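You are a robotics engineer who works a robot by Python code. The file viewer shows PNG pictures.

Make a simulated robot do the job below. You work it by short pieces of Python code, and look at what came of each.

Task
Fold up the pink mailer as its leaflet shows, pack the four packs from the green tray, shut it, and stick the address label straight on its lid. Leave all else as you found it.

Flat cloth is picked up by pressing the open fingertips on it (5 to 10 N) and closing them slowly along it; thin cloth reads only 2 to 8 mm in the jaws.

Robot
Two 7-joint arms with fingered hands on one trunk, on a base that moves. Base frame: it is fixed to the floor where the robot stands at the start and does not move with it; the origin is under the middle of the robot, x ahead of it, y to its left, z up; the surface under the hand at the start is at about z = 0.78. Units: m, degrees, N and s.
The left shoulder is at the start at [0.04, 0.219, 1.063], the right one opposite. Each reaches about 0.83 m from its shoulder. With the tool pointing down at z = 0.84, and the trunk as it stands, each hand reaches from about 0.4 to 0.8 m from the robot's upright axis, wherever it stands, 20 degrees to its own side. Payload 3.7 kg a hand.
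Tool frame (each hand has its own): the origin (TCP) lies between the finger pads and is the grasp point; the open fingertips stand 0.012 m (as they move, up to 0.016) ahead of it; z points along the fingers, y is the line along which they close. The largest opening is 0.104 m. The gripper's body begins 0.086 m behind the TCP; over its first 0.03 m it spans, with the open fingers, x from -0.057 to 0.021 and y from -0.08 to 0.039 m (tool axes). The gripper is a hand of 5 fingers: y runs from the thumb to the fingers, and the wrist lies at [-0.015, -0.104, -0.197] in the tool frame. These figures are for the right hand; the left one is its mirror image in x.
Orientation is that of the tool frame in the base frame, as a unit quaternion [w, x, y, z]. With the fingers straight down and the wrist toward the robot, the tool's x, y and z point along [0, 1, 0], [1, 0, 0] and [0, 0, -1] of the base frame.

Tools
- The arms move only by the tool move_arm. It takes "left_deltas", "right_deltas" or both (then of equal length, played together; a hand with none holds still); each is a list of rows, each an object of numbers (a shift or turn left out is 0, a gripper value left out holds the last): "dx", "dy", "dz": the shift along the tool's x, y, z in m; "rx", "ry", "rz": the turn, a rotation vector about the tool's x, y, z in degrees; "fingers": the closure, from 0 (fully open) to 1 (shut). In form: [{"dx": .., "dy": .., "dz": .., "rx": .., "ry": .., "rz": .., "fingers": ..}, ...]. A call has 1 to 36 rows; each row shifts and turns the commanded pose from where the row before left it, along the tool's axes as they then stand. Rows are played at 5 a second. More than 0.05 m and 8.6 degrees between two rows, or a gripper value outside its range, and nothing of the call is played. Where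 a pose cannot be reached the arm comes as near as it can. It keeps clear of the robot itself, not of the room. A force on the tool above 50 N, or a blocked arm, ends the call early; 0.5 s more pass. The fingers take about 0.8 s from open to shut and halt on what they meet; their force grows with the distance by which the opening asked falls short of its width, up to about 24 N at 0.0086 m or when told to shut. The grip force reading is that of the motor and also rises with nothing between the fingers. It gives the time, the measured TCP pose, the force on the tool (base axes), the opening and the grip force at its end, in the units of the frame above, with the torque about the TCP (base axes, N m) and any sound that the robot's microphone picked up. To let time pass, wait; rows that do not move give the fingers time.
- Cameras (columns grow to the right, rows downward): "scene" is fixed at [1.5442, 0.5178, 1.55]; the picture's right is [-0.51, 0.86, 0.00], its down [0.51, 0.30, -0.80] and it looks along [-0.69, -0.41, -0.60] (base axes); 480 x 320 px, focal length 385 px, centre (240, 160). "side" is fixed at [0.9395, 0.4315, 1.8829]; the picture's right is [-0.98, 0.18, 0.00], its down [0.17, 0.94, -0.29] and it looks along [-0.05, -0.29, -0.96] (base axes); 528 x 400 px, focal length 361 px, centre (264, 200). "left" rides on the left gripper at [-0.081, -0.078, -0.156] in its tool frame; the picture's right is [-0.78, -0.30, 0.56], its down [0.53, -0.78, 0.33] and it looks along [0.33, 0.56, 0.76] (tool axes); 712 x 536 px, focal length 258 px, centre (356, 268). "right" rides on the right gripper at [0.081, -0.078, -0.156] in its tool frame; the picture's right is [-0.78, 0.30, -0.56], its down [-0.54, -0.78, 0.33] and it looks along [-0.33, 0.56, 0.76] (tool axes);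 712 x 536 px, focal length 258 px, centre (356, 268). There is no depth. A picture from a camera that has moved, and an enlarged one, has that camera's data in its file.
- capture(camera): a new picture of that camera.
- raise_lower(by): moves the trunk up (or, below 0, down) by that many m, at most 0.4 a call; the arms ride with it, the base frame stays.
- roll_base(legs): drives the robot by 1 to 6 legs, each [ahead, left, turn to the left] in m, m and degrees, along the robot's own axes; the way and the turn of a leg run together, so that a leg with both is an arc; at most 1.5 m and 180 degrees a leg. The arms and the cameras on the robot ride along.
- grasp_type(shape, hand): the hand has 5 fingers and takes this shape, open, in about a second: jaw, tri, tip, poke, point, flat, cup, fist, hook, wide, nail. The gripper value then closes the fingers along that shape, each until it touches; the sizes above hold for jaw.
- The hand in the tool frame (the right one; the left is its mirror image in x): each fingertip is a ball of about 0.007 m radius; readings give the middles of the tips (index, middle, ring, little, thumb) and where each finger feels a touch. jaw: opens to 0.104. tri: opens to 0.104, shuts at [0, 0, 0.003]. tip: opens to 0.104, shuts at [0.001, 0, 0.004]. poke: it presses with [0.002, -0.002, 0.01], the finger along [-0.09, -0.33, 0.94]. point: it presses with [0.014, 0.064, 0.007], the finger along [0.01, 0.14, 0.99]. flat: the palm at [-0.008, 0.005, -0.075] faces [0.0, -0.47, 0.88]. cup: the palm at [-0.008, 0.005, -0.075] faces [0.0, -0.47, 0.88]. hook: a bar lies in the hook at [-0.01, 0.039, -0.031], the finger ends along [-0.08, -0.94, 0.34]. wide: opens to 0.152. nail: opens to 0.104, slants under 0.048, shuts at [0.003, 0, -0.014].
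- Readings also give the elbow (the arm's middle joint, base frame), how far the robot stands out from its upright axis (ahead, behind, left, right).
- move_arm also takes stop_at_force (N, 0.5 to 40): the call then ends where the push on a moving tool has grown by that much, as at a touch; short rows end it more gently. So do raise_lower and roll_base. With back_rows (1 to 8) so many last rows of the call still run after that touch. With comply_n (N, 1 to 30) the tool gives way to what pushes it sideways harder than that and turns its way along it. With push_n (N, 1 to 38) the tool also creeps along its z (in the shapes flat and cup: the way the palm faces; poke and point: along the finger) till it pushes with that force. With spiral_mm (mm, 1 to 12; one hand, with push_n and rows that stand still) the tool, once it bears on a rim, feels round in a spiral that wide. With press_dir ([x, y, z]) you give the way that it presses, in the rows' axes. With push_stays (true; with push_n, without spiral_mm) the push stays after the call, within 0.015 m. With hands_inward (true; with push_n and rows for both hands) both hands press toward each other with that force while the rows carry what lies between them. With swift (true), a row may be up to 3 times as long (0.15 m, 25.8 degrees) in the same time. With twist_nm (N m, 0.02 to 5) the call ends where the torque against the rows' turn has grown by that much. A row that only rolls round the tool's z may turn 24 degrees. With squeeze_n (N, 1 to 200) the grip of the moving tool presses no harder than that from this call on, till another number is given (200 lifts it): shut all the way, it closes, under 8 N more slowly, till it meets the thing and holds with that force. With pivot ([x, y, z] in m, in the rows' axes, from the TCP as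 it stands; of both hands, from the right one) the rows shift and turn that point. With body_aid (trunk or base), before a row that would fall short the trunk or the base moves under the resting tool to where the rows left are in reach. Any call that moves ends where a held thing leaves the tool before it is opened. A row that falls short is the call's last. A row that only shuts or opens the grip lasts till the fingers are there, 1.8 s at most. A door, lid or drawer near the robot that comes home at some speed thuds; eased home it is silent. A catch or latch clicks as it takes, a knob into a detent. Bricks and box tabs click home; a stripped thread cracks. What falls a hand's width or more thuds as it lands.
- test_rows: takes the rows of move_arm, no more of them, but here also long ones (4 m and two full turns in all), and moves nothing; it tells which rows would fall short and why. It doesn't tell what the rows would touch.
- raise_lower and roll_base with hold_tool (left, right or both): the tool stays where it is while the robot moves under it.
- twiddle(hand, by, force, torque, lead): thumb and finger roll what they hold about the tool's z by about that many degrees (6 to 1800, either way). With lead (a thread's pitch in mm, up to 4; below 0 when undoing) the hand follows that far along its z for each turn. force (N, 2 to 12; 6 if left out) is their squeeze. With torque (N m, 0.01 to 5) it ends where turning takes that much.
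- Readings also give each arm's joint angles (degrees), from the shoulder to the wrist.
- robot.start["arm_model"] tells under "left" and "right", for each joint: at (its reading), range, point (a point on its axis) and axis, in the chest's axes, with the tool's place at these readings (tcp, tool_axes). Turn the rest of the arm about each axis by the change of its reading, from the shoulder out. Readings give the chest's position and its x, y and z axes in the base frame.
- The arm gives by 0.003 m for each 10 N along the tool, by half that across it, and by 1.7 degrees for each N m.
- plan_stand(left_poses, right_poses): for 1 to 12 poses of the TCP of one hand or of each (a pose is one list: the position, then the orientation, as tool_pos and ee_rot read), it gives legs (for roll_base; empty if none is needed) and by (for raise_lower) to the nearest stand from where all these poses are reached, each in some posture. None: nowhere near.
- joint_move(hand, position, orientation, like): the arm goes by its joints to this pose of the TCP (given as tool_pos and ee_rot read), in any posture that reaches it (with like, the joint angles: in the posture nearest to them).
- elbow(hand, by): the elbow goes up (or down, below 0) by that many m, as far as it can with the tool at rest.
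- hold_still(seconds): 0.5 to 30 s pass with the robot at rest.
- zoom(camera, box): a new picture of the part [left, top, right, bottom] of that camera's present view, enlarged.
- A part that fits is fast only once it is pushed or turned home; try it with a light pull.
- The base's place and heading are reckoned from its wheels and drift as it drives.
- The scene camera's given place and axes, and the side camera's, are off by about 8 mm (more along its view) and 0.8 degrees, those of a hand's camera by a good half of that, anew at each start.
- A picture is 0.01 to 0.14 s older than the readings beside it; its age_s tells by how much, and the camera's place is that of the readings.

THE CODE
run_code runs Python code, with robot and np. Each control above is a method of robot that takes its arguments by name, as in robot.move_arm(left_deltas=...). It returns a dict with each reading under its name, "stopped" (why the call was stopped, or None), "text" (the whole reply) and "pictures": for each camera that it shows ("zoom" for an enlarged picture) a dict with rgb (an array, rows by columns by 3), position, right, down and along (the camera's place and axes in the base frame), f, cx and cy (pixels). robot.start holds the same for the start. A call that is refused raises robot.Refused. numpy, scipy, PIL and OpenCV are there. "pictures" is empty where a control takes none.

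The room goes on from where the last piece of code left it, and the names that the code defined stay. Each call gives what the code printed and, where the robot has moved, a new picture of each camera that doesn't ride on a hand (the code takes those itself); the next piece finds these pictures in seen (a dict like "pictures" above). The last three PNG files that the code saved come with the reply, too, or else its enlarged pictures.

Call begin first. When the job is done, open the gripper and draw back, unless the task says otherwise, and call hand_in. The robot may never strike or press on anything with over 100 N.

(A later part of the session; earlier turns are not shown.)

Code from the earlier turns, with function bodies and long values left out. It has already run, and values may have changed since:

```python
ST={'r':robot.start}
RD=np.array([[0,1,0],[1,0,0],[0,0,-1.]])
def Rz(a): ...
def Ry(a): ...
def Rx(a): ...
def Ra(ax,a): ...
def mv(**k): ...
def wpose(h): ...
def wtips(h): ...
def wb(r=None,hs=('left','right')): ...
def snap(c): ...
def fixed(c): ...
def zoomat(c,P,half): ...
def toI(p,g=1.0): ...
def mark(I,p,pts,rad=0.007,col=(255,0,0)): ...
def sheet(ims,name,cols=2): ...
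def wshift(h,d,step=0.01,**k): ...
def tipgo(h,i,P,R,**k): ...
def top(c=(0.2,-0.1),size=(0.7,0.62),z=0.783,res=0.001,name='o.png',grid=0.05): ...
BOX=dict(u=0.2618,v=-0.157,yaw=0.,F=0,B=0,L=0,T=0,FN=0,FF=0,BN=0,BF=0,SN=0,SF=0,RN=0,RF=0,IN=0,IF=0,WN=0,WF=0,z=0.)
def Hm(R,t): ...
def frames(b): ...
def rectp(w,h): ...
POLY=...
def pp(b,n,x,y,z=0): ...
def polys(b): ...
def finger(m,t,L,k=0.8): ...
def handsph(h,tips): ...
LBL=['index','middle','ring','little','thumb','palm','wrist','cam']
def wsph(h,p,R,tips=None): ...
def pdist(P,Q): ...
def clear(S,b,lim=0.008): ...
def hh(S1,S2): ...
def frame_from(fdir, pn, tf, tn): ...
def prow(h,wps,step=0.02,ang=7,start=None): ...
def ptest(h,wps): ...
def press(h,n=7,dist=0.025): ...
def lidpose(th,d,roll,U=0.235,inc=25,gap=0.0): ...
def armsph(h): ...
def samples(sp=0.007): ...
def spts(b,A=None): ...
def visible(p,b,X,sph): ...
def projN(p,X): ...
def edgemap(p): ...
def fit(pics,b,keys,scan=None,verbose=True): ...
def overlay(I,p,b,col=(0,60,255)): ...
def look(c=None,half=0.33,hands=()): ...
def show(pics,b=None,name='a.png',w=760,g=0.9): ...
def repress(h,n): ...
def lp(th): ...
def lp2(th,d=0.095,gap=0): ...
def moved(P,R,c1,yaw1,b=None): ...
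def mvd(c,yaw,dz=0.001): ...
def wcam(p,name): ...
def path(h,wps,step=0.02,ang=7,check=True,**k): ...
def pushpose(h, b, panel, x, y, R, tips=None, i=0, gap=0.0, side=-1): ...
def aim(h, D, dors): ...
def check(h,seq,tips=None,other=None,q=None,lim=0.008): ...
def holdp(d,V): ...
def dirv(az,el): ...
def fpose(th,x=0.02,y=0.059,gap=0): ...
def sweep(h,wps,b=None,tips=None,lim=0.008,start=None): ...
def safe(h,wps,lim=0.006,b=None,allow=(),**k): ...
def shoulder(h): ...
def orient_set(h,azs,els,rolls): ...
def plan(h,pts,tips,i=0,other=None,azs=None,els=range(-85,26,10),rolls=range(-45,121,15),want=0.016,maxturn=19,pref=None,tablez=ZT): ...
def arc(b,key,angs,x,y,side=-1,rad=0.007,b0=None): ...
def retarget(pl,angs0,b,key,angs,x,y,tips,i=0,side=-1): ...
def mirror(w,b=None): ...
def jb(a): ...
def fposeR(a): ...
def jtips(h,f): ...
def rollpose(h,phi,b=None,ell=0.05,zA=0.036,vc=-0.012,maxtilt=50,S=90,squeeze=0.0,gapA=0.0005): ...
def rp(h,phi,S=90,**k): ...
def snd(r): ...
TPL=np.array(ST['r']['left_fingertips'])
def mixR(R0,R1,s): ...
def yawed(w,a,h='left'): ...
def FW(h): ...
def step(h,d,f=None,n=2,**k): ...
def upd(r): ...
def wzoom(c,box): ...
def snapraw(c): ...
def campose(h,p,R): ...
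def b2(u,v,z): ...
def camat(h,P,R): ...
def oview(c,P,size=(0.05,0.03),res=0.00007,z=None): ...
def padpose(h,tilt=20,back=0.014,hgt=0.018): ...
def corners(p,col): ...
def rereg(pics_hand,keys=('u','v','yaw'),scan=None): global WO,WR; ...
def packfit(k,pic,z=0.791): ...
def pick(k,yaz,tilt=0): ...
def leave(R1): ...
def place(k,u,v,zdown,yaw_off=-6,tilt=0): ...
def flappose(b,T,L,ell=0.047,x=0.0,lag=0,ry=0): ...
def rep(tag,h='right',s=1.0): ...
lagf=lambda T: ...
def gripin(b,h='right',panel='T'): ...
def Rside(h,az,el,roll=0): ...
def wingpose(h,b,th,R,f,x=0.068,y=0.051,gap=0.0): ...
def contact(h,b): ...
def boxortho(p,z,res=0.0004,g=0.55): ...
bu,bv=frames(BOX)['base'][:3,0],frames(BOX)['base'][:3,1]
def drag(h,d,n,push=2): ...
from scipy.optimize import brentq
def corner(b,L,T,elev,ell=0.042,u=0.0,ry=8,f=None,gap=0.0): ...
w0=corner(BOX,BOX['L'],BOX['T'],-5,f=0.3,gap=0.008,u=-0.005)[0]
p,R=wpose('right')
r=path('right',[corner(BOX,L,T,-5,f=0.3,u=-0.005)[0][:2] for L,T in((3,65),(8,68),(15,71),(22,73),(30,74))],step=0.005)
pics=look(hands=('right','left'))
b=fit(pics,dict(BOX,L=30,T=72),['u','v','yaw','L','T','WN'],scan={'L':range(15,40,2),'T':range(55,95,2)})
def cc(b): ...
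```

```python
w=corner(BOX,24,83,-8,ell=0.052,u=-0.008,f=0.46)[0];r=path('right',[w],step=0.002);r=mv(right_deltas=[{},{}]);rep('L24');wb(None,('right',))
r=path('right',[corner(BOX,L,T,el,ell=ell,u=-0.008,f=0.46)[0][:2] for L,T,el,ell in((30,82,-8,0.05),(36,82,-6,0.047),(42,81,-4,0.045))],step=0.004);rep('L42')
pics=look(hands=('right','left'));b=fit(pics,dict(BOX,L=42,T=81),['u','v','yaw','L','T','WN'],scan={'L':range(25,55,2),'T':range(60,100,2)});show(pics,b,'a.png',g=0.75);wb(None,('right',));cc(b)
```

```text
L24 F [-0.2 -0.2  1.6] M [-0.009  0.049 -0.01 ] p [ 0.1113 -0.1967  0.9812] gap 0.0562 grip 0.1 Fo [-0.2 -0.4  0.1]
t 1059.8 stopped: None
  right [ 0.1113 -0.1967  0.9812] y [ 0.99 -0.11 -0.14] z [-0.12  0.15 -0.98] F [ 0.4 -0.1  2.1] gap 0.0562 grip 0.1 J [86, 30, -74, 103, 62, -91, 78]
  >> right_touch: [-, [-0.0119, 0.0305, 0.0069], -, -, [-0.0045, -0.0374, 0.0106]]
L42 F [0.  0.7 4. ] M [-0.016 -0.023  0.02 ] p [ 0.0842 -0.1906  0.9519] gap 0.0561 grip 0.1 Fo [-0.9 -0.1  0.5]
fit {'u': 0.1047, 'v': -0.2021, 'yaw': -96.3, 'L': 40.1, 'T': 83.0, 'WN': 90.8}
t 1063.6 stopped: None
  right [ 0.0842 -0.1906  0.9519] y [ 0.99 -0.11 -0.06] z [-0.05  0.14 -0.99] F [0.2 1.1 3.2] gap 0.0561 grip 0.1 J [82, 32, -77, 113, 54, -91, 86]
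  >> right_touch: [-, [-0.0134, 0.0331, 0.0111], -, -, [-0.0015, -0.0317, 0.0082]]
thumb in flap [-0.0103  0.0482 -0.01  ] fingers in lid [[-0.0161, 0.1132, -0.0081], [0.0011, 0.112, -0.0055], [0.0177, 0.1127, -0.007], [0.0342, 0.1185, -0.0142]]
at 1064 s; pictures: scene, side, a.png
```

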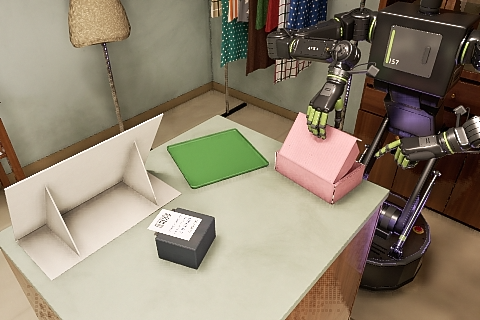

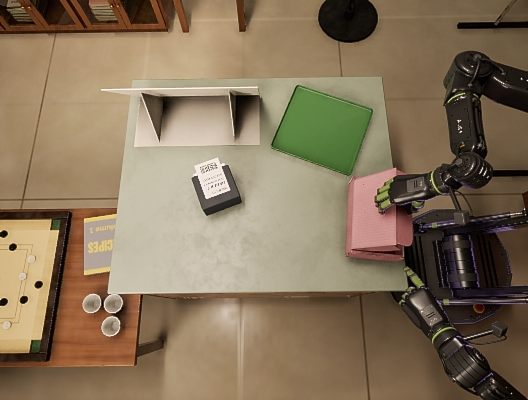

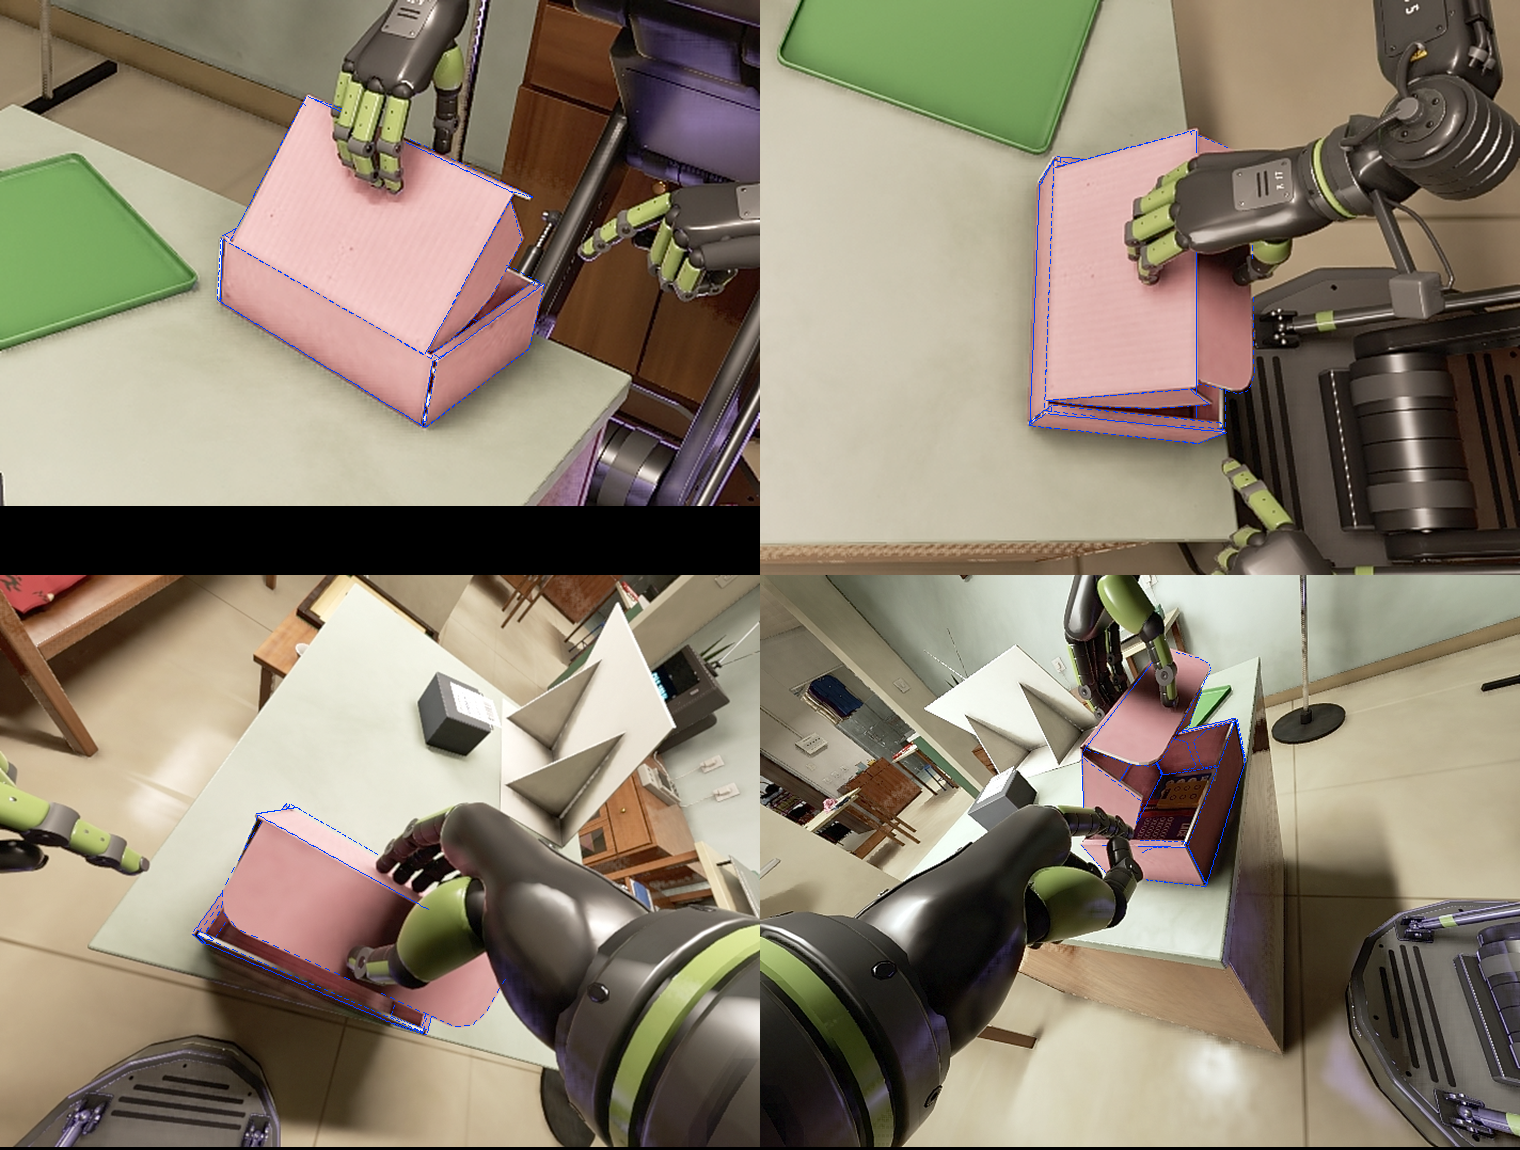

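```python
BOX.update(b)
def hm(p,F,M):
    FL=frames(BOX)['L'];return float((np.cross(p-FL[:3,3],F)+M)@FL[:3,0])
for L,T,el,ell in((45,81,-2,0.045),(48,81,0,0.044),(51,81,2,0.044)):
    r=path('right',[corner(BOX,L,T,el,ell=ell,u=-0.009,f=0.46)[0][:2]],step=0.003);p,F,M=rep(f'L{L}',s=1.5);print('  hinge moment',round(hm(p,F,M),3))
    if F[2]>7: break
pics=look(hands=('right','left'));b=fit(pics,dict(BOX,L=50,T=81),['u','v','yaw','L','T','WN'],scan={'L':range(35,60,2),'T':range(60,100,2)});show(pics,b,'a.png',g=0.75);wb(None,('right',));cc(b)
```

```text
L45 F [-0.5  0.1  3.2] M [-0.03   0.056 -0.03 ] p [ 0.0772 -0.1906  0.9412] gap 0.0565 grip 0.0 Fo [0.1 1.  0.1]
  hinge moment -0.352
L48 F [-0.5  0.3  1.8] M [-0.006 -0.021 -0.03 ] p [ 0.073  -0.1893  0.939 ] gap 0.0557 grip 0.1 Fo [ 0.5 -0.7  0.4]
  hinge moment -0.131
L51 F [-0.2  0.7  2. ] M [-0.005 -0.031  0.06 ] p [ 0.0705 -0.1911  0.9316] gap 0.0547 grip 0.1 Fo [-0.1  0.1 -0.9]
  hinge moment -0.167
fit {'u': 0.1034, 'v': -0.2019, 'yaw': -96.5, 'L': 51.8, 'T': 79.9, 'WN': 90.4}
t 1071.3 stopped: None
  right [ 0.0705 -0.1911  0.9316] y [ 0.99 -0.11  0.04] z [ 0.05  0.13 -0.99] F [0.3 0.4 1.3] gap 0.0547 grip 0.1 J [79, 33, -80, 120, 44, -91, 92]
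  >> right_touch: [-, [-0.0154, 0.0309, 0.012], -, -, [0.0, -0.0328, 0.0087]]
thumb in flap [-0.0073  0.0422 -0.0087] fingers in lid [[-0.0141, 0.1091, -0.0078], [0.0035, 0.1077, -0.0064], [0.0192, 0.1116, -0.0055], [0.0366, 0.1183, -0.0121]]
at 1071 s; pictures: scene, side, a.png
```

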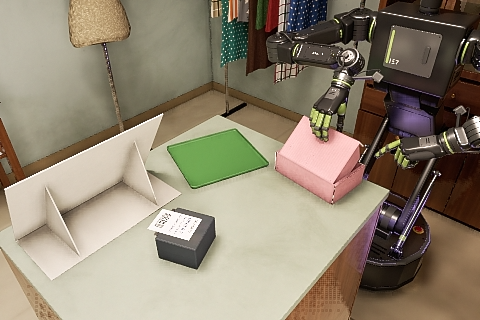

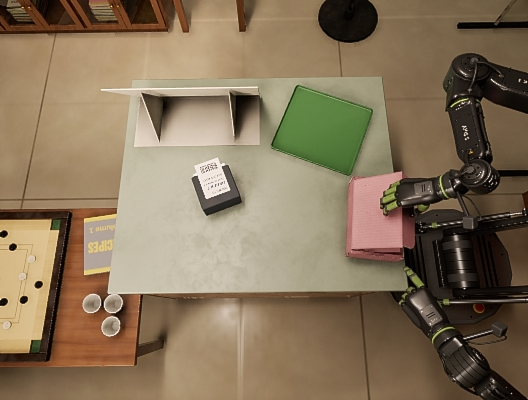

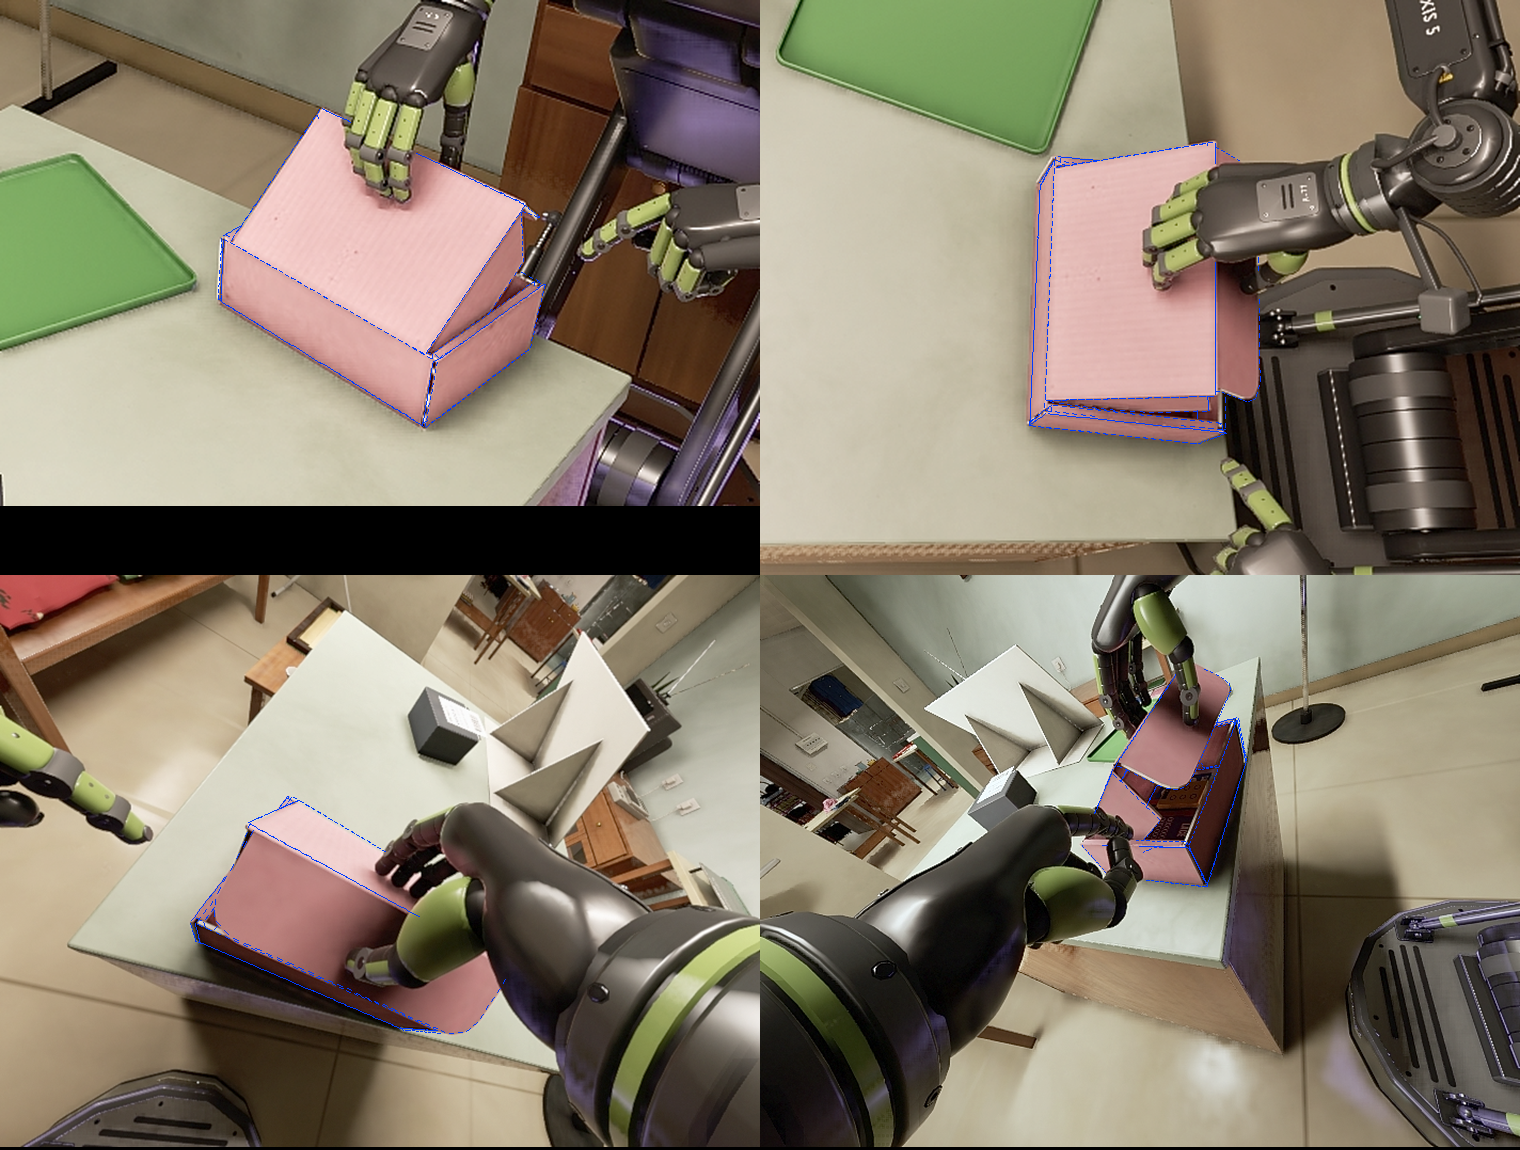

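```python
BOX.update(b);BOX['u']=0.1042
bu,bv=frames(BOX)['base'][:3,0],frames(BOX)['base'][:3,1]
SR=armsph('right')
Pb=pp(BOX,'B',-0.02,0.052,-0.0095)
solb=plan('left',[(Pb,BOX)],TPL,0,other=SR,azs=range(-120,-19,10),els=range(-65,1,8),rolls=range(0,121,15),want=0.012,pref=lambda lab:((lab[:,2]-70)/25)**2)
pB,RB=solb[0];check('left',[(solb[0],BOX,'back')],TPL,SR,lim=0.012);print(pB,'pad dir',(RB@[0,-1,0]).round(2),'finger dir',(RB@[0,0.14,0.99]).round(2))
p,R=wpose('left');wl=[(np.array([0.12,0.06,0.93]),mixR(R,RB,0.5)),(pB-0.14*bu+0.03*bv+[0,0,0.03],RB),(pB+0.025*bv+[0,0,0.005],RB),(pB+0.008*bv,RB)]
print(sweep('left',wl,lim=0.012),ptest('left',wl))
```

```text
plan [(-70, -65, 0)] cost [246.8]
back [78, 5, -76, 48, 83, -73, -31]  ['B:index:-0', 'B:thumb:6', 'L:index:-0', 'L:thumb:-3'] cam-palm:38
[ 0.1842 -0.1311  0.8496] pad dir [-0.33  0.9   0.28] finger dir [-0.05  0.13 -0.99]
({'B:thumb': (4.0, 3), 'L:thumb': (2.0, 3), 'B:index': (7.0, 3), 'L:index': (7.0, 3)}, 'cam-palm:38') every row is in reach
at 1071 s; pictures: scene, side
```

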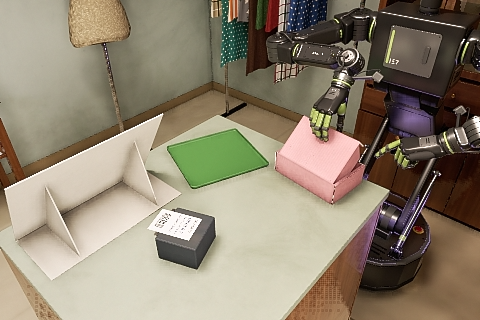

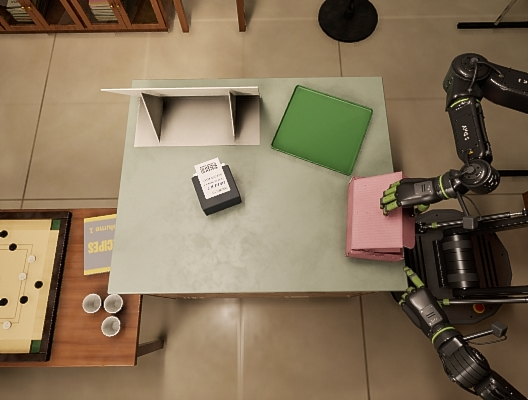

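```python
tj=jtips('left',1.0);FB=frames(BOX)['B'];res=[]
for a in(-50,-60,-70,-80,-90):
  for t in(0,-10,-20):
    for s in(-10,0,10):
        R=Rz(a)@RD@Rx(t)@Ry(s);p=pp(BOX,'B',-0.022,0.052,-0.04);S=wsph('left',p,R,tj)
        for _ in range(6):
            Q=(S[:,:3]-FB[:3,3])@FB[:3,:3];d=pdist(POLY['B'],Q)-S[:,3]-0.0015;i=d.argmin();p=p-bv*d[i];S=wsph('left',p,R,tj)
        w=p+R@[0.015,-0.105,-0.197];FL=frames(BOX)['L'];dl=(pdist(POLY['L'],(S[:,:3]-FL[:3,3])@FL[:3,:3])-S[:,3]-0.0015).min()
        res.append((a,t,s,LBL[int(S[i,4])],Q[i,:2].round(3).tolist(),round(dl*1000),round(float(np.linalg.norm(w-shoulder('left'))),3),hh(S,SR),p))
for x in res:
    if x[6]<0.585: print(x[:8])
```

```text
(-50, 0, -10, 'thumb', [-0.043, 0.076], 0, 0.579, 'cam-index:5')
(-50, 0, 0, 'thumb', [-0.04, 0.077], 0, 0.563, 'cam-index:-18')
(-50, 0, 10, 'thumb', [-0.037, 0.076], 0, 0.55, 'cam-index:-4')
(-50, -10, -10, 'thumb', [-0.046, 0.071], 0, 0.561, 'cam-index:23')
(-50, -10, 0, 'thumb', [-0.043, 0.072], 0, 0.544, 'cam-index:9')
(-50, -10, 10, 'thumb', [-0.041, 0.081], -5, 0.531, 'cam-thumb:8')
(-50, -20, -10, 'thumb', [-0.053, 0.075], 0, 0.552, 'cam-index:44')
(-50, -20, 0, 'thumb', [-0.049, 0.075], -10, 0.534, 'cam-index:30')
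(-50, -20, 10, 'thumb', [-0.047, 0.084], -8, 0.522, 'cam-thumb:6')
(-60, 0, 0, 'thumb', [-0.043, 0.077], 0, 0.572, 'cam-index:2')
(-60, 0, 10, 'thumb', [-0.041, 0.076], 0, 0.554, 'cam-index:4')
(-60, -10, -10, 'thumb', [-0.049, 0.071], 0, 0.578, 'cam-index:42')
(-60, -10, 0, 'thumb', [-0.047, 0.072], 0, 0.556, 'cam-index:29')
(-60, -10, 10, 'thumb', [-0.046, 0.081], -4, 0.538, 'cam-thumb:22')
(-60, -20, -10, 'thumb', [-0.057, 0.075], 0, 0.571, 'cam-index:64')
(-60, -20, 0, 'thumb', [-0.054, 0.075], -11, 0.549, 'cam-index:50')
(-60, -20, 10, 'thumb', [-0.053, 0.084], -7, 0.532, 'cam-thumb:29')
(-70, 0, 0, 'thumb', [-0.046, 0.077], 0, 0.584, 'cam-index:22')
(-70, 0, 10, 'thumb', [-0.044, 0.076], 0, 0.561, 'cam-index:20')
(-70, -10, 0, 'thumb', [-0.049, 0.072], 0, 0.572, 'cam-index:48')
(-70, -10, 10, 'thumb', [-0.05, 0.081], -5, 0.549, 'cam-index:44')
(-70, -20, 0, 'thumb', [-0.057, 0.075], -11, 0.567, 'cam-index:70')
(-70, -20, 10, 'thumb', [-0.059, 0.084], -10, 0.545, 'cam-thumb:57')
(-80, 0, 10, 'thumb', [-0.046, 0.076], 0, 0.57, 'cam-index:39')
(-80, -10, 10, 'thumb', [-0.054, 0.081], -6, 0.562, 'index-middle:54')
(-80, -20, 10, 'thumb', [-0.058, 0.075], -12, 0.562, 'index-middle:50')
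(-90, 0, 10, 'thumb', [-0.048, 0.076], 0, 0.581, 'palm-middle:48')
(-90, -10, 10, 'thumb', [-0.052, 0.071], -2, 0.578, 'index-middle:40')
(-90, -20, 10, 'thumb', [-0.061, 0.075], 0, 0.582, 'index-middle:40')
at 1071 s; pictures: none, as the robot has not moved
```

```python
def backpose(a,t,s,u,y=0.050):
    R=Rz(a)@RD@Rx(t)@Ry(s);FB=frames(BOX)['B'];p=pp(BOX,'B',u,y,-0.04);S=wsph('left',p,R,tj)
    for _ in range(6):
        Q=(S[:,:3]-FB[:3,3])@FB[:3,:3];d=pdist(POLY['B'],Q)-S[:,3]-0.0015;i=d.argmin();p=p-bv*d[i];S=wsph('left',p,R,tj)
    return p,R
for a,t,s in((-75,-10,3),(-80,-5,5),(-85,-5,8)):
    pB,RB=backpose(a,t,s,-0.012);check('left',[((pB,RB),BOX,f'{a} {t} {s} {np.linalg.norm(pB+RB@[0.015,-0.105,-0.197]-shoulder("left")):.3f}')],tj,SR,lim=0.014)
pB,RB=backpose(-75,-10,3,-0.014)
p,R=wpose('left');r=path('left',[(p+[0.02,0.03,0.02],R)]);r=upd(robot.grasp_type(shape='jaw',hand='left'));r=mv(left_deltas=[dict(fingers=1.0),{},{}],squeeze_n=200)
p,R=wpose('left');wl=[(np.array([0.16,0.02,0.90]),mixR(R,RB,0.7)),(pB-0.12*bu+0.015*bv+[0,0,0.02],RB),(pB+0.010*bv+[0,0,0.003],RB),(pB+0.006*bv,RB)]
print(sweep('left',wl,lim=0.012),ptest('left',wl))
```

```text
-75 -10 3 0.574 [66, 5, -63, 48, 88, -54, -50]  ['B:thumb:0', 'L:thumb:0', 'L:cam:5', 'T:cam:5', 'table:middle:-10'] cam-index:46
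-80 -5 5 0.581 [69, 2, -65, 44, 87, -58, -53]  ['B:index:13', 'B:thumb:-0', 'L:thumb:0', 'L:cam:11', 'T:cam:11', 'table:middle:-10'] cam-index:42
-85 -5 8 0.580 [69, 2, -65, 44, 88, -59, -59]  ['B:index:11', 'B:thumb:0', 'L:thumb:0', 'L:cam:5', 'T:cam:5', 'WN:cam:13', 'table:middle:-10'] palm-middle:51
({'L:index': (8.0, 0), 'table:index': (-8.0, 0), 'table:middle': (-10.0, 1), 'L:cam': (7.0, 3), 'T:cam': (7.0, 3), 'B:thumb': (9.0, 3), 'L:thumb': (9.0, 3)}, 'palm-index:38') every row is in reach
at 1078 s; pictures: scene, side
```

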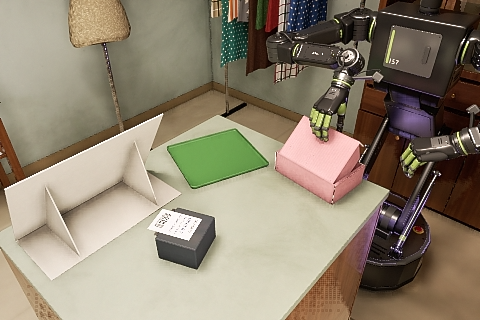

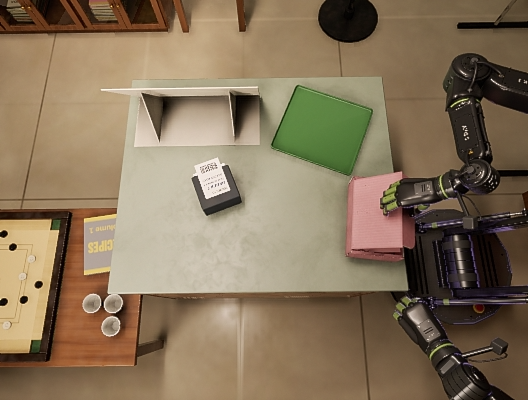

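```python
print(pB,tj,ST['r']['left_fingertips']); S=wsph('left',pB,RB,tj); print(S[S[:,4]==1].round(3)); print(S[S[:,4]==7].round(3),LBL); wb(None,('left',))
```

```text
[ 0.2074 -0.1995  0.8296] [[-0.0057  0.0118  0.004 ]
 [ 0.0105  0.0116  0.0044]
 [ 0.0269  0.0134 -0.0002]
 [ 0.0433  0.0146 -0.0118]
 [-0.0001 -0.0133  0.0029]] [[-0.006, 0.0054, 0.0045], [0.0089, 0.0024, 0.0027], [0.0281, 0.0044, 0.001], [0.0428, 0.0055, -0.0122], [0.0007, -0.0012, 0.0012]]
[[ 0.217 -0.216  0.912  0.01   1.   ]
 [ 0.225 -0.196  0.665  0.01   1.   ]
 [ 0.233 -0.176  0.417  0.009  1.   ]
 [ 0.241 -0.156  0.17   0.009  1.   ]
 [ 0.249 -0.137 -0.078  0.008  1.   ]
 [ 0.249 -0.137 -0.078  0.008  1.   ]
 [ 0.248 -0.139 -0.049  0.008  1.   ]
 [ 0.247 -0.141 -0.021  0.008  1.   ]
 [ 0.246 -0.143  0.008  0.008  1.   ]
 [ 0.246 -0.143  0.008  0.008  1.   ]
 [ 0.234 -0.176  0.418  0.007  1.   ]
 [ 0.221 -0.208  0.828  0.007  1.   ]]
[[ 0.153 -0.104  0.972  0.008  7.   ]
 [ 0.136 -0.107  0.972  0.008  7.   ]
 [ 0.12  -0.11   0.973  0.008  7.   ]
 [ 0.104 -0.113  0.973  0.008  7.   ]
 [ 0.088 -0.116  0.974  0.008  7.   ]
 [ 0.088 -0.116  0.974  0.022  7.   ]] ['index', 'middle', 'ring', 'little', 'thumb', 'palm', 'wrist', 'cam']
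t 1078.0 stopped: None
  left [0.0619 0.0497 0.9218] y [ 0.51 -0.83  0.22] z [-0.07 -0.3  -0.95] F [-0.4  0.5 -0.8] gap 0.0001 grip 23.9 J [64, 63, -66, 102, 113, -53, -31]
  >> right_touch: [-, [-0.0152, 0.0312, 0.0123], -, -, [0.0005, -0.0326, 0.0084]]
at 1078 s; pictures: none, as the robot has not moved
```

```python
import linecache,re
FL=[(.046,.0256,.015),(.048,.029,.015),(.046,.027,.015),(.042,.021,.014)]
tj=np.array(ST['r']['left_fingertips']);SR=armsph('right')
for a,t,s,y in((-75,-10,3,0.05),(-80,-5,3,0.055),(-85,-5,3,0.055),(-80,-5,-3,0.055)):
    pB,RB=backpose(a,t,s,-0.018,y);check('left',[((pB,RB),BOX,f'{a} {t} {s} {np.linalg.norm(pB+RB@[0.015,-0.105,-0.197]-shoulder("left")):.3f}')],tj,SR,lim=0.02)
pB,RB=backpose(-78,-6,2,-0.018,0.055);S=wsph('left',pB,RB,tj);FB=frames(BOX)['B'];Q=(S[:,:3]-FB[:3,3])@FB[:3,:3];d=pdist(POLY['B'],Q)-S[:,3]-0.0015;print([(LBL[int(S[i,4])],Q[i].round(3).tolist(),round(d[i]*1000)) for i in np.argsort(d)[:6]])
p,R=wpose('left');wl=[(np.array([0.16,0.02,0.90]),mixR(R,RB,0.7)),(pB-0.12*bu+0.015*bv+[0,0,0.02],RB),(pB+0.010*bv+[0,0,0.003],RB),(pB+0.007*bv,RB)]
print(sweep('left',wl,lim=0.012),ptest('left',wl))
```

```text
-75 -10 3 0.569 [66, 7, -63, 50, 87, -54, -48]  ['B:index:6', 'B:thumb:-0', 'L:index:6', 'L:thumb:0', 'L:cam:4', 'T:cam:4', 'WN:cam:13'] cam-index:53
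-80 -5 3 0.579 [69, 3, -64, 45, 88, -60, -53]  ['B:index:2', 'B:middle:18', 'B:thumb:0', 'L:index:2', 'L:middle:20', 'L:thumb:0', 'L:cam:19', 'T:cam:19'] cam-index:50
-85 -5 3 0.588 [70, 1, -63, 39, 91, -64, -61]  ['B:index:0', 'B:middle:17', 'B:thumb:1', 'L:index:0', 'L:middle:18', 'L:thumb:1'] palm-middle:54
-80 -5 -3 0.595 [71, -1, -61, 34, 92, -66, -58]  ['B:index:1', 'B:middle:15', 'B:thumb:-0', 'L:index:1', 'L:middle:19', 'L:thumb:0'] cam-index:53
[('thumb', [-0.036, 0.078, -0.009], 0), ('thumb', [-0.032, 0.068, -0.012], 1), ('thumb', [-0.032, 0.068, -0.012], 1), ('index', [-0.006, 0.074, -0.012], 3), ('index', [-0.008, 0.066, -0.013], 4), ('index', [-0.008, 0.066, -0.013], 4)]
({'B:thumb': (6.0, 3), 'L:thumb': (6.0, 3), 'B:index': (10.0, 3), 'L:index': (10.0, 3)}, 'cam-index:47') every row is in reach
at 1078 s; pictures: scene, side
```

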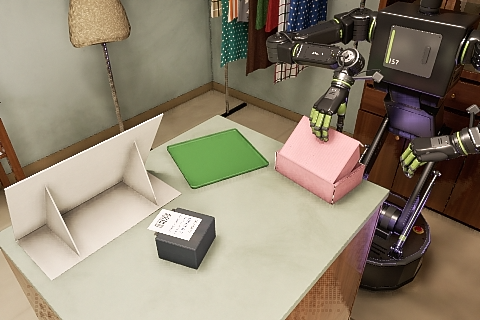

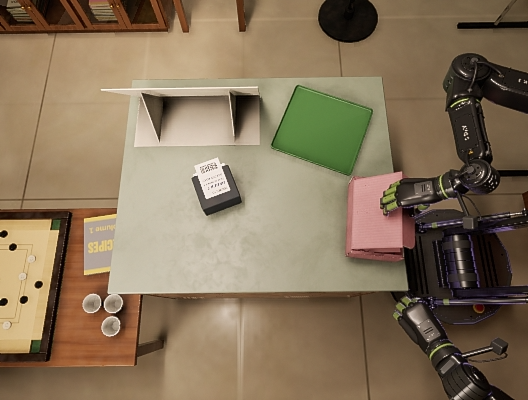

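```python
pB,RB=backpose(-82,-5,3,-0.016,0.054)
p,R=wpose('left');wl=[(np.array([0.16,0.02,0.90]),mixR(R,RB,0.7)),(pB-0.12*bu+0.015*bv+[0,0,0.02],RB),(pB+0.010*bv+[0,0,0.003],RB),(pB+0.007*bv,RB)]
r=safe('left',wl,lim=0.004,step=0.02)
for i in range(9):
    r=step('left',-bv*0.0015,n=2)
    if 'left_touch' in r and 'left_touch' in r['text']: break
print(i,((wpose('left')[0]-pB)@bv).round(4));wb()
pics=look(hands=('right','left'));b=fit(pics,BOX,['u','v','yaw','L','T']);show(pics,b,'a.png',g=0.75);cc(b)
```

```text
8 -0.0062
t 1089.8 stopped: None
  left [ 0.1928 -0.1955  0.8322] y [ 0.14 -0.99  0.08] z [ 0.06 -0.08 -0.99] F [ 0.8  0.1 -0.1] gap 0.0001 grip 23.6 J [73, 6, -77, 48, 100, -56, -53]
  right [ 0.0696 -0.1922  0.9316] y [ 0.99 -0.11  0.04] z [ 0.05  0.13 -0.99] F [-0.2  0.4  1.4] gap 0.056 grip 0.5 J [80, 33, -81, 120, 45, -91, 92]
  >> left_touch: [-, -, -, -, [-0.0089, -0.0153, -0.0224]]
  >> right_touch: [-, [-0.0148, 0.0306, 0.0122], -, -, [-0.0003, -0.0344, 0.0091]]
fit {'u': 0.1038, 'v': -0.2024, 'yaw': -96.5, 'L': 53.1, 'T': 79.8}
thumb in flap [-0.008   0.04   -0.0116] fingers in lid [[-0.0134, 0.1098, -0.0094], [0.0036, 0.1092, -0.0073], [0.0199, 0.1122, -0.0071], [0.0373, 0.1187, -0.0139]]
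at 1090 s; pictures: scene, side, a.png
```

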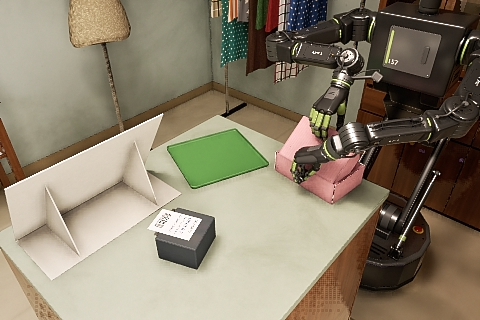

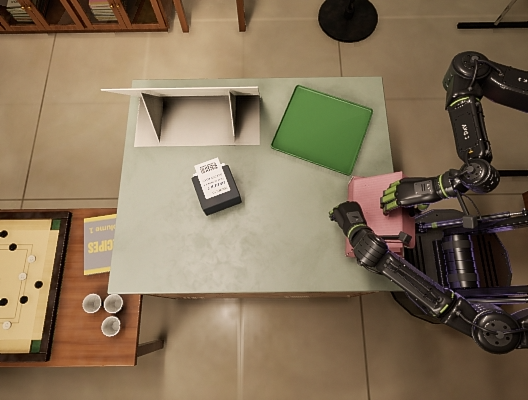

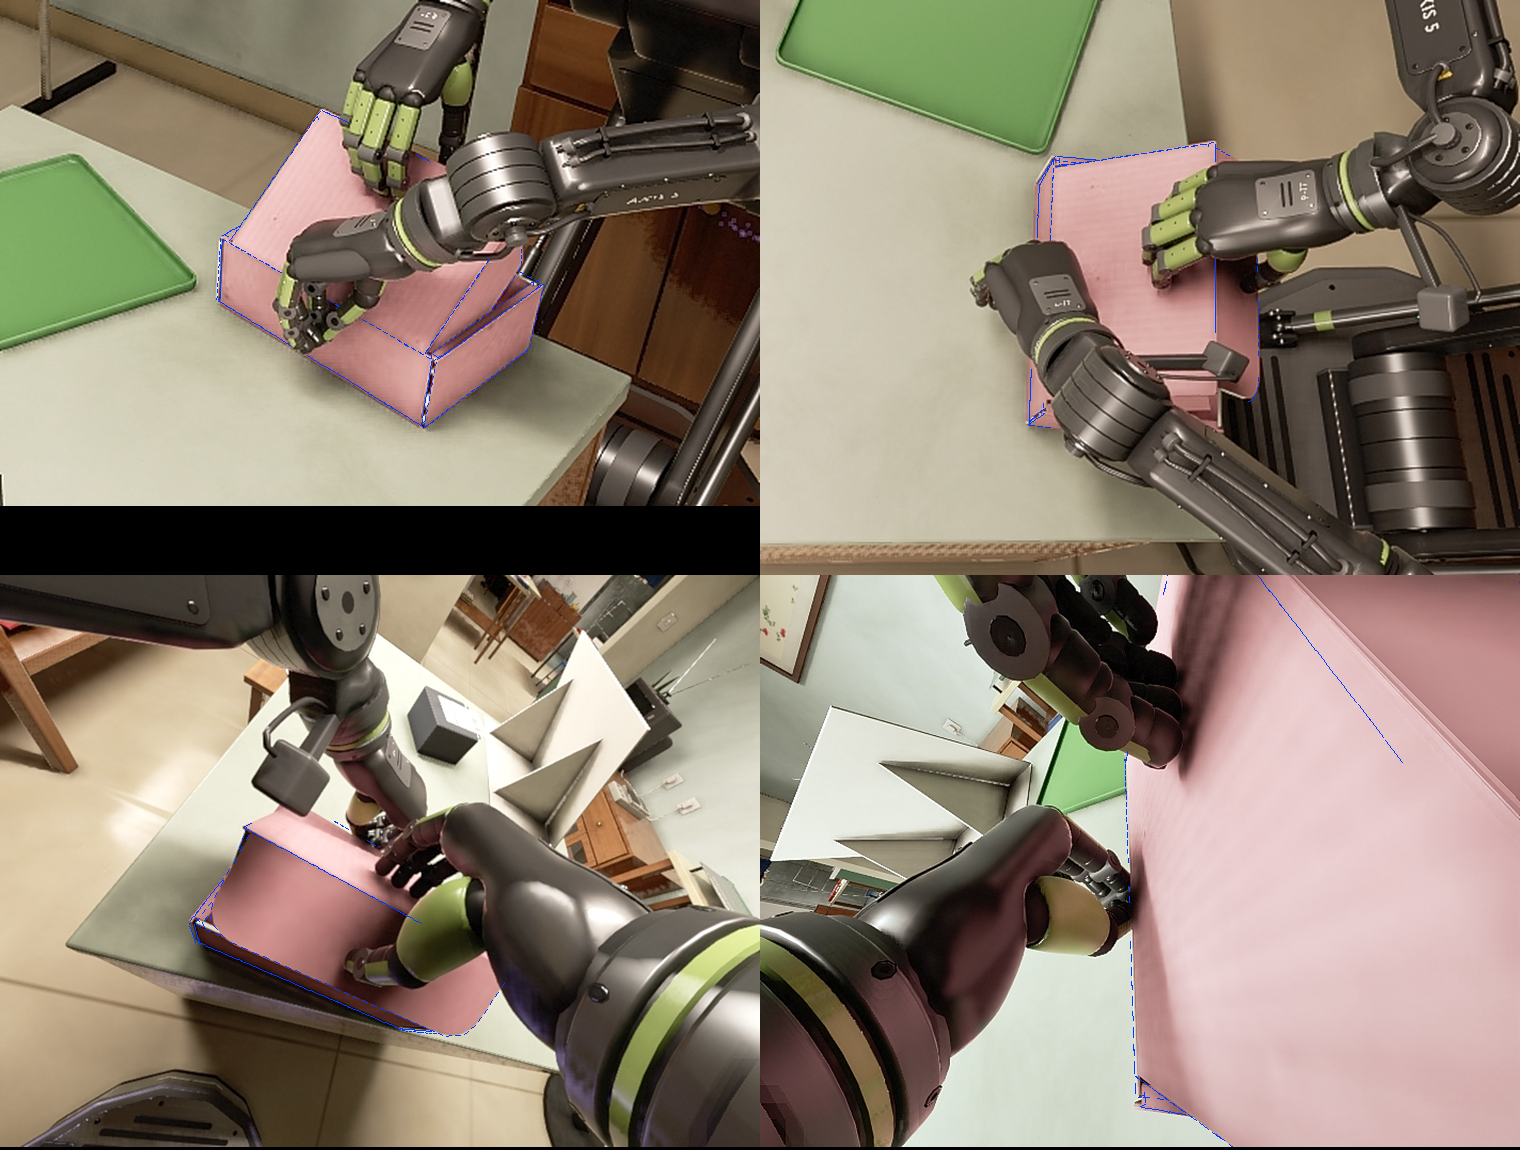

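```python
BOX.update(b);BOX['u']=0.1040
wps=[corner(BOX,L,T,el,ell=0.044,u=-0.010,f=f)[0] for L,T,el,f in((53,86,6,0.46),(54,93,11,0.46),(55,99,15,0.50),(56,104,18,0.50))]
for L,T,el,f in((53,86,6,0.46),(54,93,11,0.46),(55,99,15,0.50),(56,104,18,0.50)): print(corner(BOX,L,T,el,ell=0.044,u=-0.010,f=f)[2].round(4).tolist())
print(sweep('right',wps,lim=-1))
r=path('right',wps,step=0.002,ang=2.5);rep('T104')
pics=look(hands=('right','left'));b=fit(pics[:3],dict(BOX,L=56,T=102),['u','v','yaw','L','T'],scan={'L':range(48,66,1),'T':range(85,115,2)});show(pics,b,'a.png',g=0.75);wb();cc(b)
```

```text
[[-0.0162, 0.1078, -0.0069], [0.0009, 0.1064, -0.0048], [0.0171, 0.1065, -0.0072]]
[[-0.0162, 0.1061, -0.009], [0.0009, 0.1045, -0.0071], [0.0171, 0.1048, -0.0094]]
[[-0.0164, 0.1068, -0.0074], [0.0008, 0.1051, -0.0058], [0.0168, 0.1055, -0.008]]
[[-0.0164, 0.1047, -0.0087], [0.0008, 0.1029, -0.0072], [0.0168, 0.1034, -0.0094]]
({}, 'index-cam:47')
T104 F [-3.6 -0.6  2.1] M [-0.011  0.12   0.06 ] p [ 0.07   -0.1873  0.9141] gap 0.051 grip 0.0 Fo [3.9 0.2 0.6]
fit {'u': 0.1059, 'v': -0.2008, 'yaw': -97.0, 'L': 58.3, 'T': 102.4}
t 1093.5 stopped: None
  left [ 0.1928 -0.1953  0.8322] y [ 0.14 -0.99  0.09] z [ 0.06 -0.08 -0.99] F [3.9 0.2 0.6] gap 0.0001 grip 23.7 J [73, 6, -77, 47, 101, -56, -54]
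  right [ 0.07   -0.1873  0.9141] y [ 0.95 -0.1   0.31] z [ 0.32  0.1  -0.94] F [-4.1 -0.7  1.7] gap 0.051 grip 0.0 J [76, 32, -90, 127, 21, -94, 100]
  >> left_touch: [-, -, -, -, [-0.0082, -0.0153, -0.0214]]
  >> right_touch: [-, -, -, -, [-0.0004, -0.0291, 0.0072]]
thumb in flap [-0.009   0.0385 -0.0117] fingers in lid [[-0.0167, 0.1062, -0.0108], [0.0011, 0.1046, -0.01], [0.0171, 0.1057, -0.0104], [0.0345, 0.1109, -0.0194]]
at 1093 s; pictures: scene, side, a.png
```

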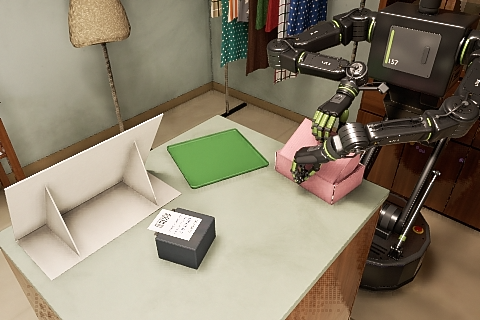

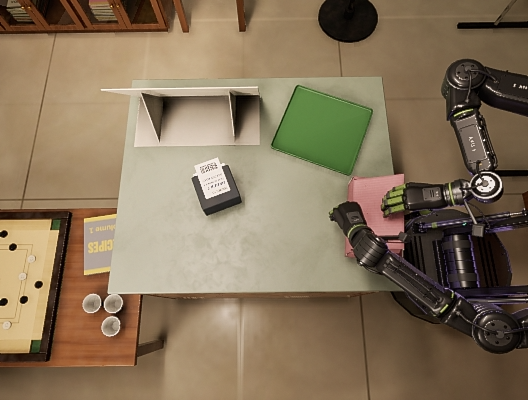

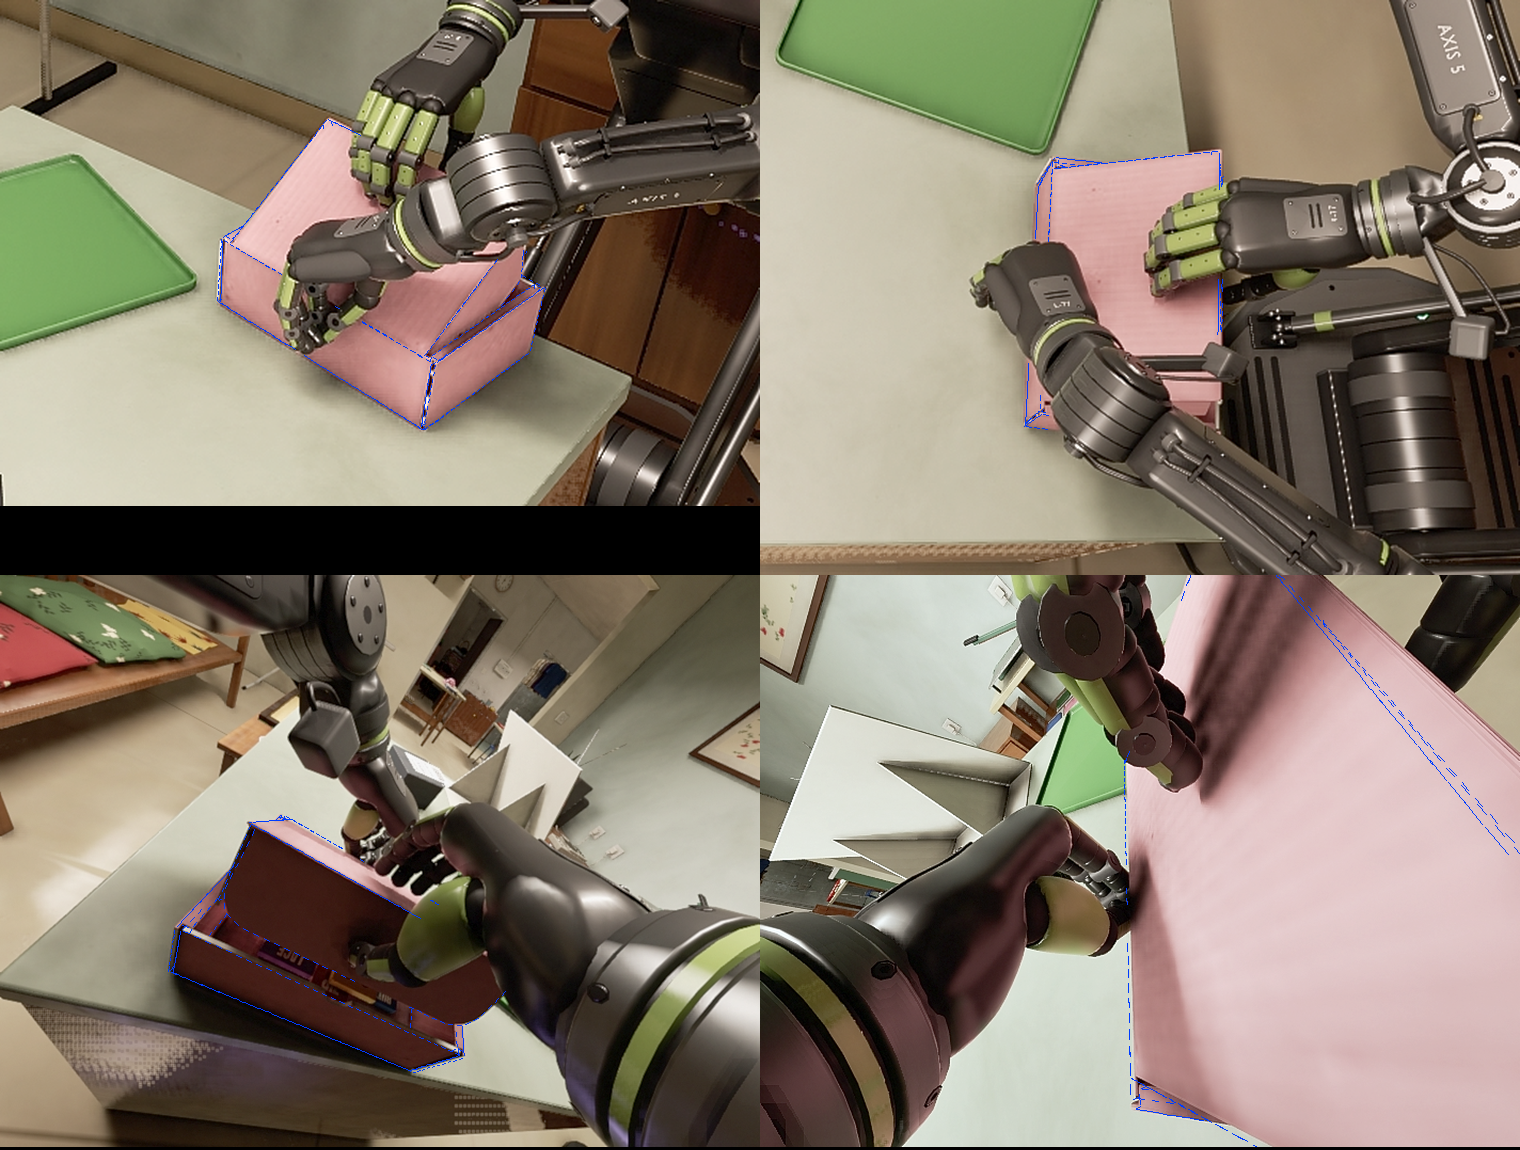

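```python
BOX.update(b)
def abouthinge(deg,inward=0.0,h='right',pose=None):
    p,R=pose or wpose(h);H=frames(BOX)['L'];Q=Ra(H[:3,0],deg);d=p-H[:3,3];d=d-H[:3,0]*(d@H[:3,0]);return H[:3,3]+Q@(p-H[:3,3]-inward*d/np.linalg.norm(d)),Q@R
print(abouthinge(5,0.0015)[0],wpose('right')[0])
r=path('right',[abouthinge(2,0.0015),abouthinge(5,0.0015)],step=0.002,ang=2);rep('L63')
pics=look(hands=('right','left'));b=fit(pics[:3],dict(BOX,L=63,T=103),['u','v','yaw','L','T'],scan={'L':range(55,70,1),'T':range(95,115,1)});show(pics,b,'a.png',g=0.75);wb();cc(b)
z=zoomat('right',pp(b,'T',-0.02,0.06,0),0.12);show([z],None,'b.png',w=1000,g=0.5)
```

```text
[ 0.0665 -0.1868  0.9033] [ 0.07   -0.1873  0.9141]
L63 F [-2.6 -0.5  1.5] M [-0.009  0.11  -0.01 ] p [ 0.068  -0.187   0.9045] gap 0.0514 grip 0.0 Fo [3.  0.5 0.5]
fit {'u': 0.1055, 'v': -0.2007, 'yaw': -97.2, 'L': 63.6, 'T': 104.5}
t 1096.3 stopped: None
  left [ 0.1931 -0.1954  0.8321] y [ 0.14 -0.99  0.09] z [ 0.06 -0.08 -0.99] F [3.  0.5 0.5] gap 0.0001 grip 24.4 J [73, 6, -77, 47, 101, -56, -54]
  right [ 0.068  -0.187   0.9045] y [ 0.92 -0.1   0.39] z [ 0.4   0.09 -0.91] F [-2.7 -0.1  2. ] gap 0.0514 grip 0.0 J [74, 31, -93, 128, 12, -96, 102]
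  >> left_touch: [-, -, -, -, [-0.0077, -0.0148, -0.0214]]
  >> right_touch: [-, -, -, -, [-0.001, -0.029, 0.0067]]
thumb in flap [-0.0088  0.0366 -0.0106] fingers in lid [[-0.0165, 0.1036, -0.0135], [0.0012, 0.1019, -0.0126], [0.0172, 0.103, -0.0131], [0.0346, 0.1082, -0.0221]]
at 1096 s; pictures: scene, side, a.png, b.png
```

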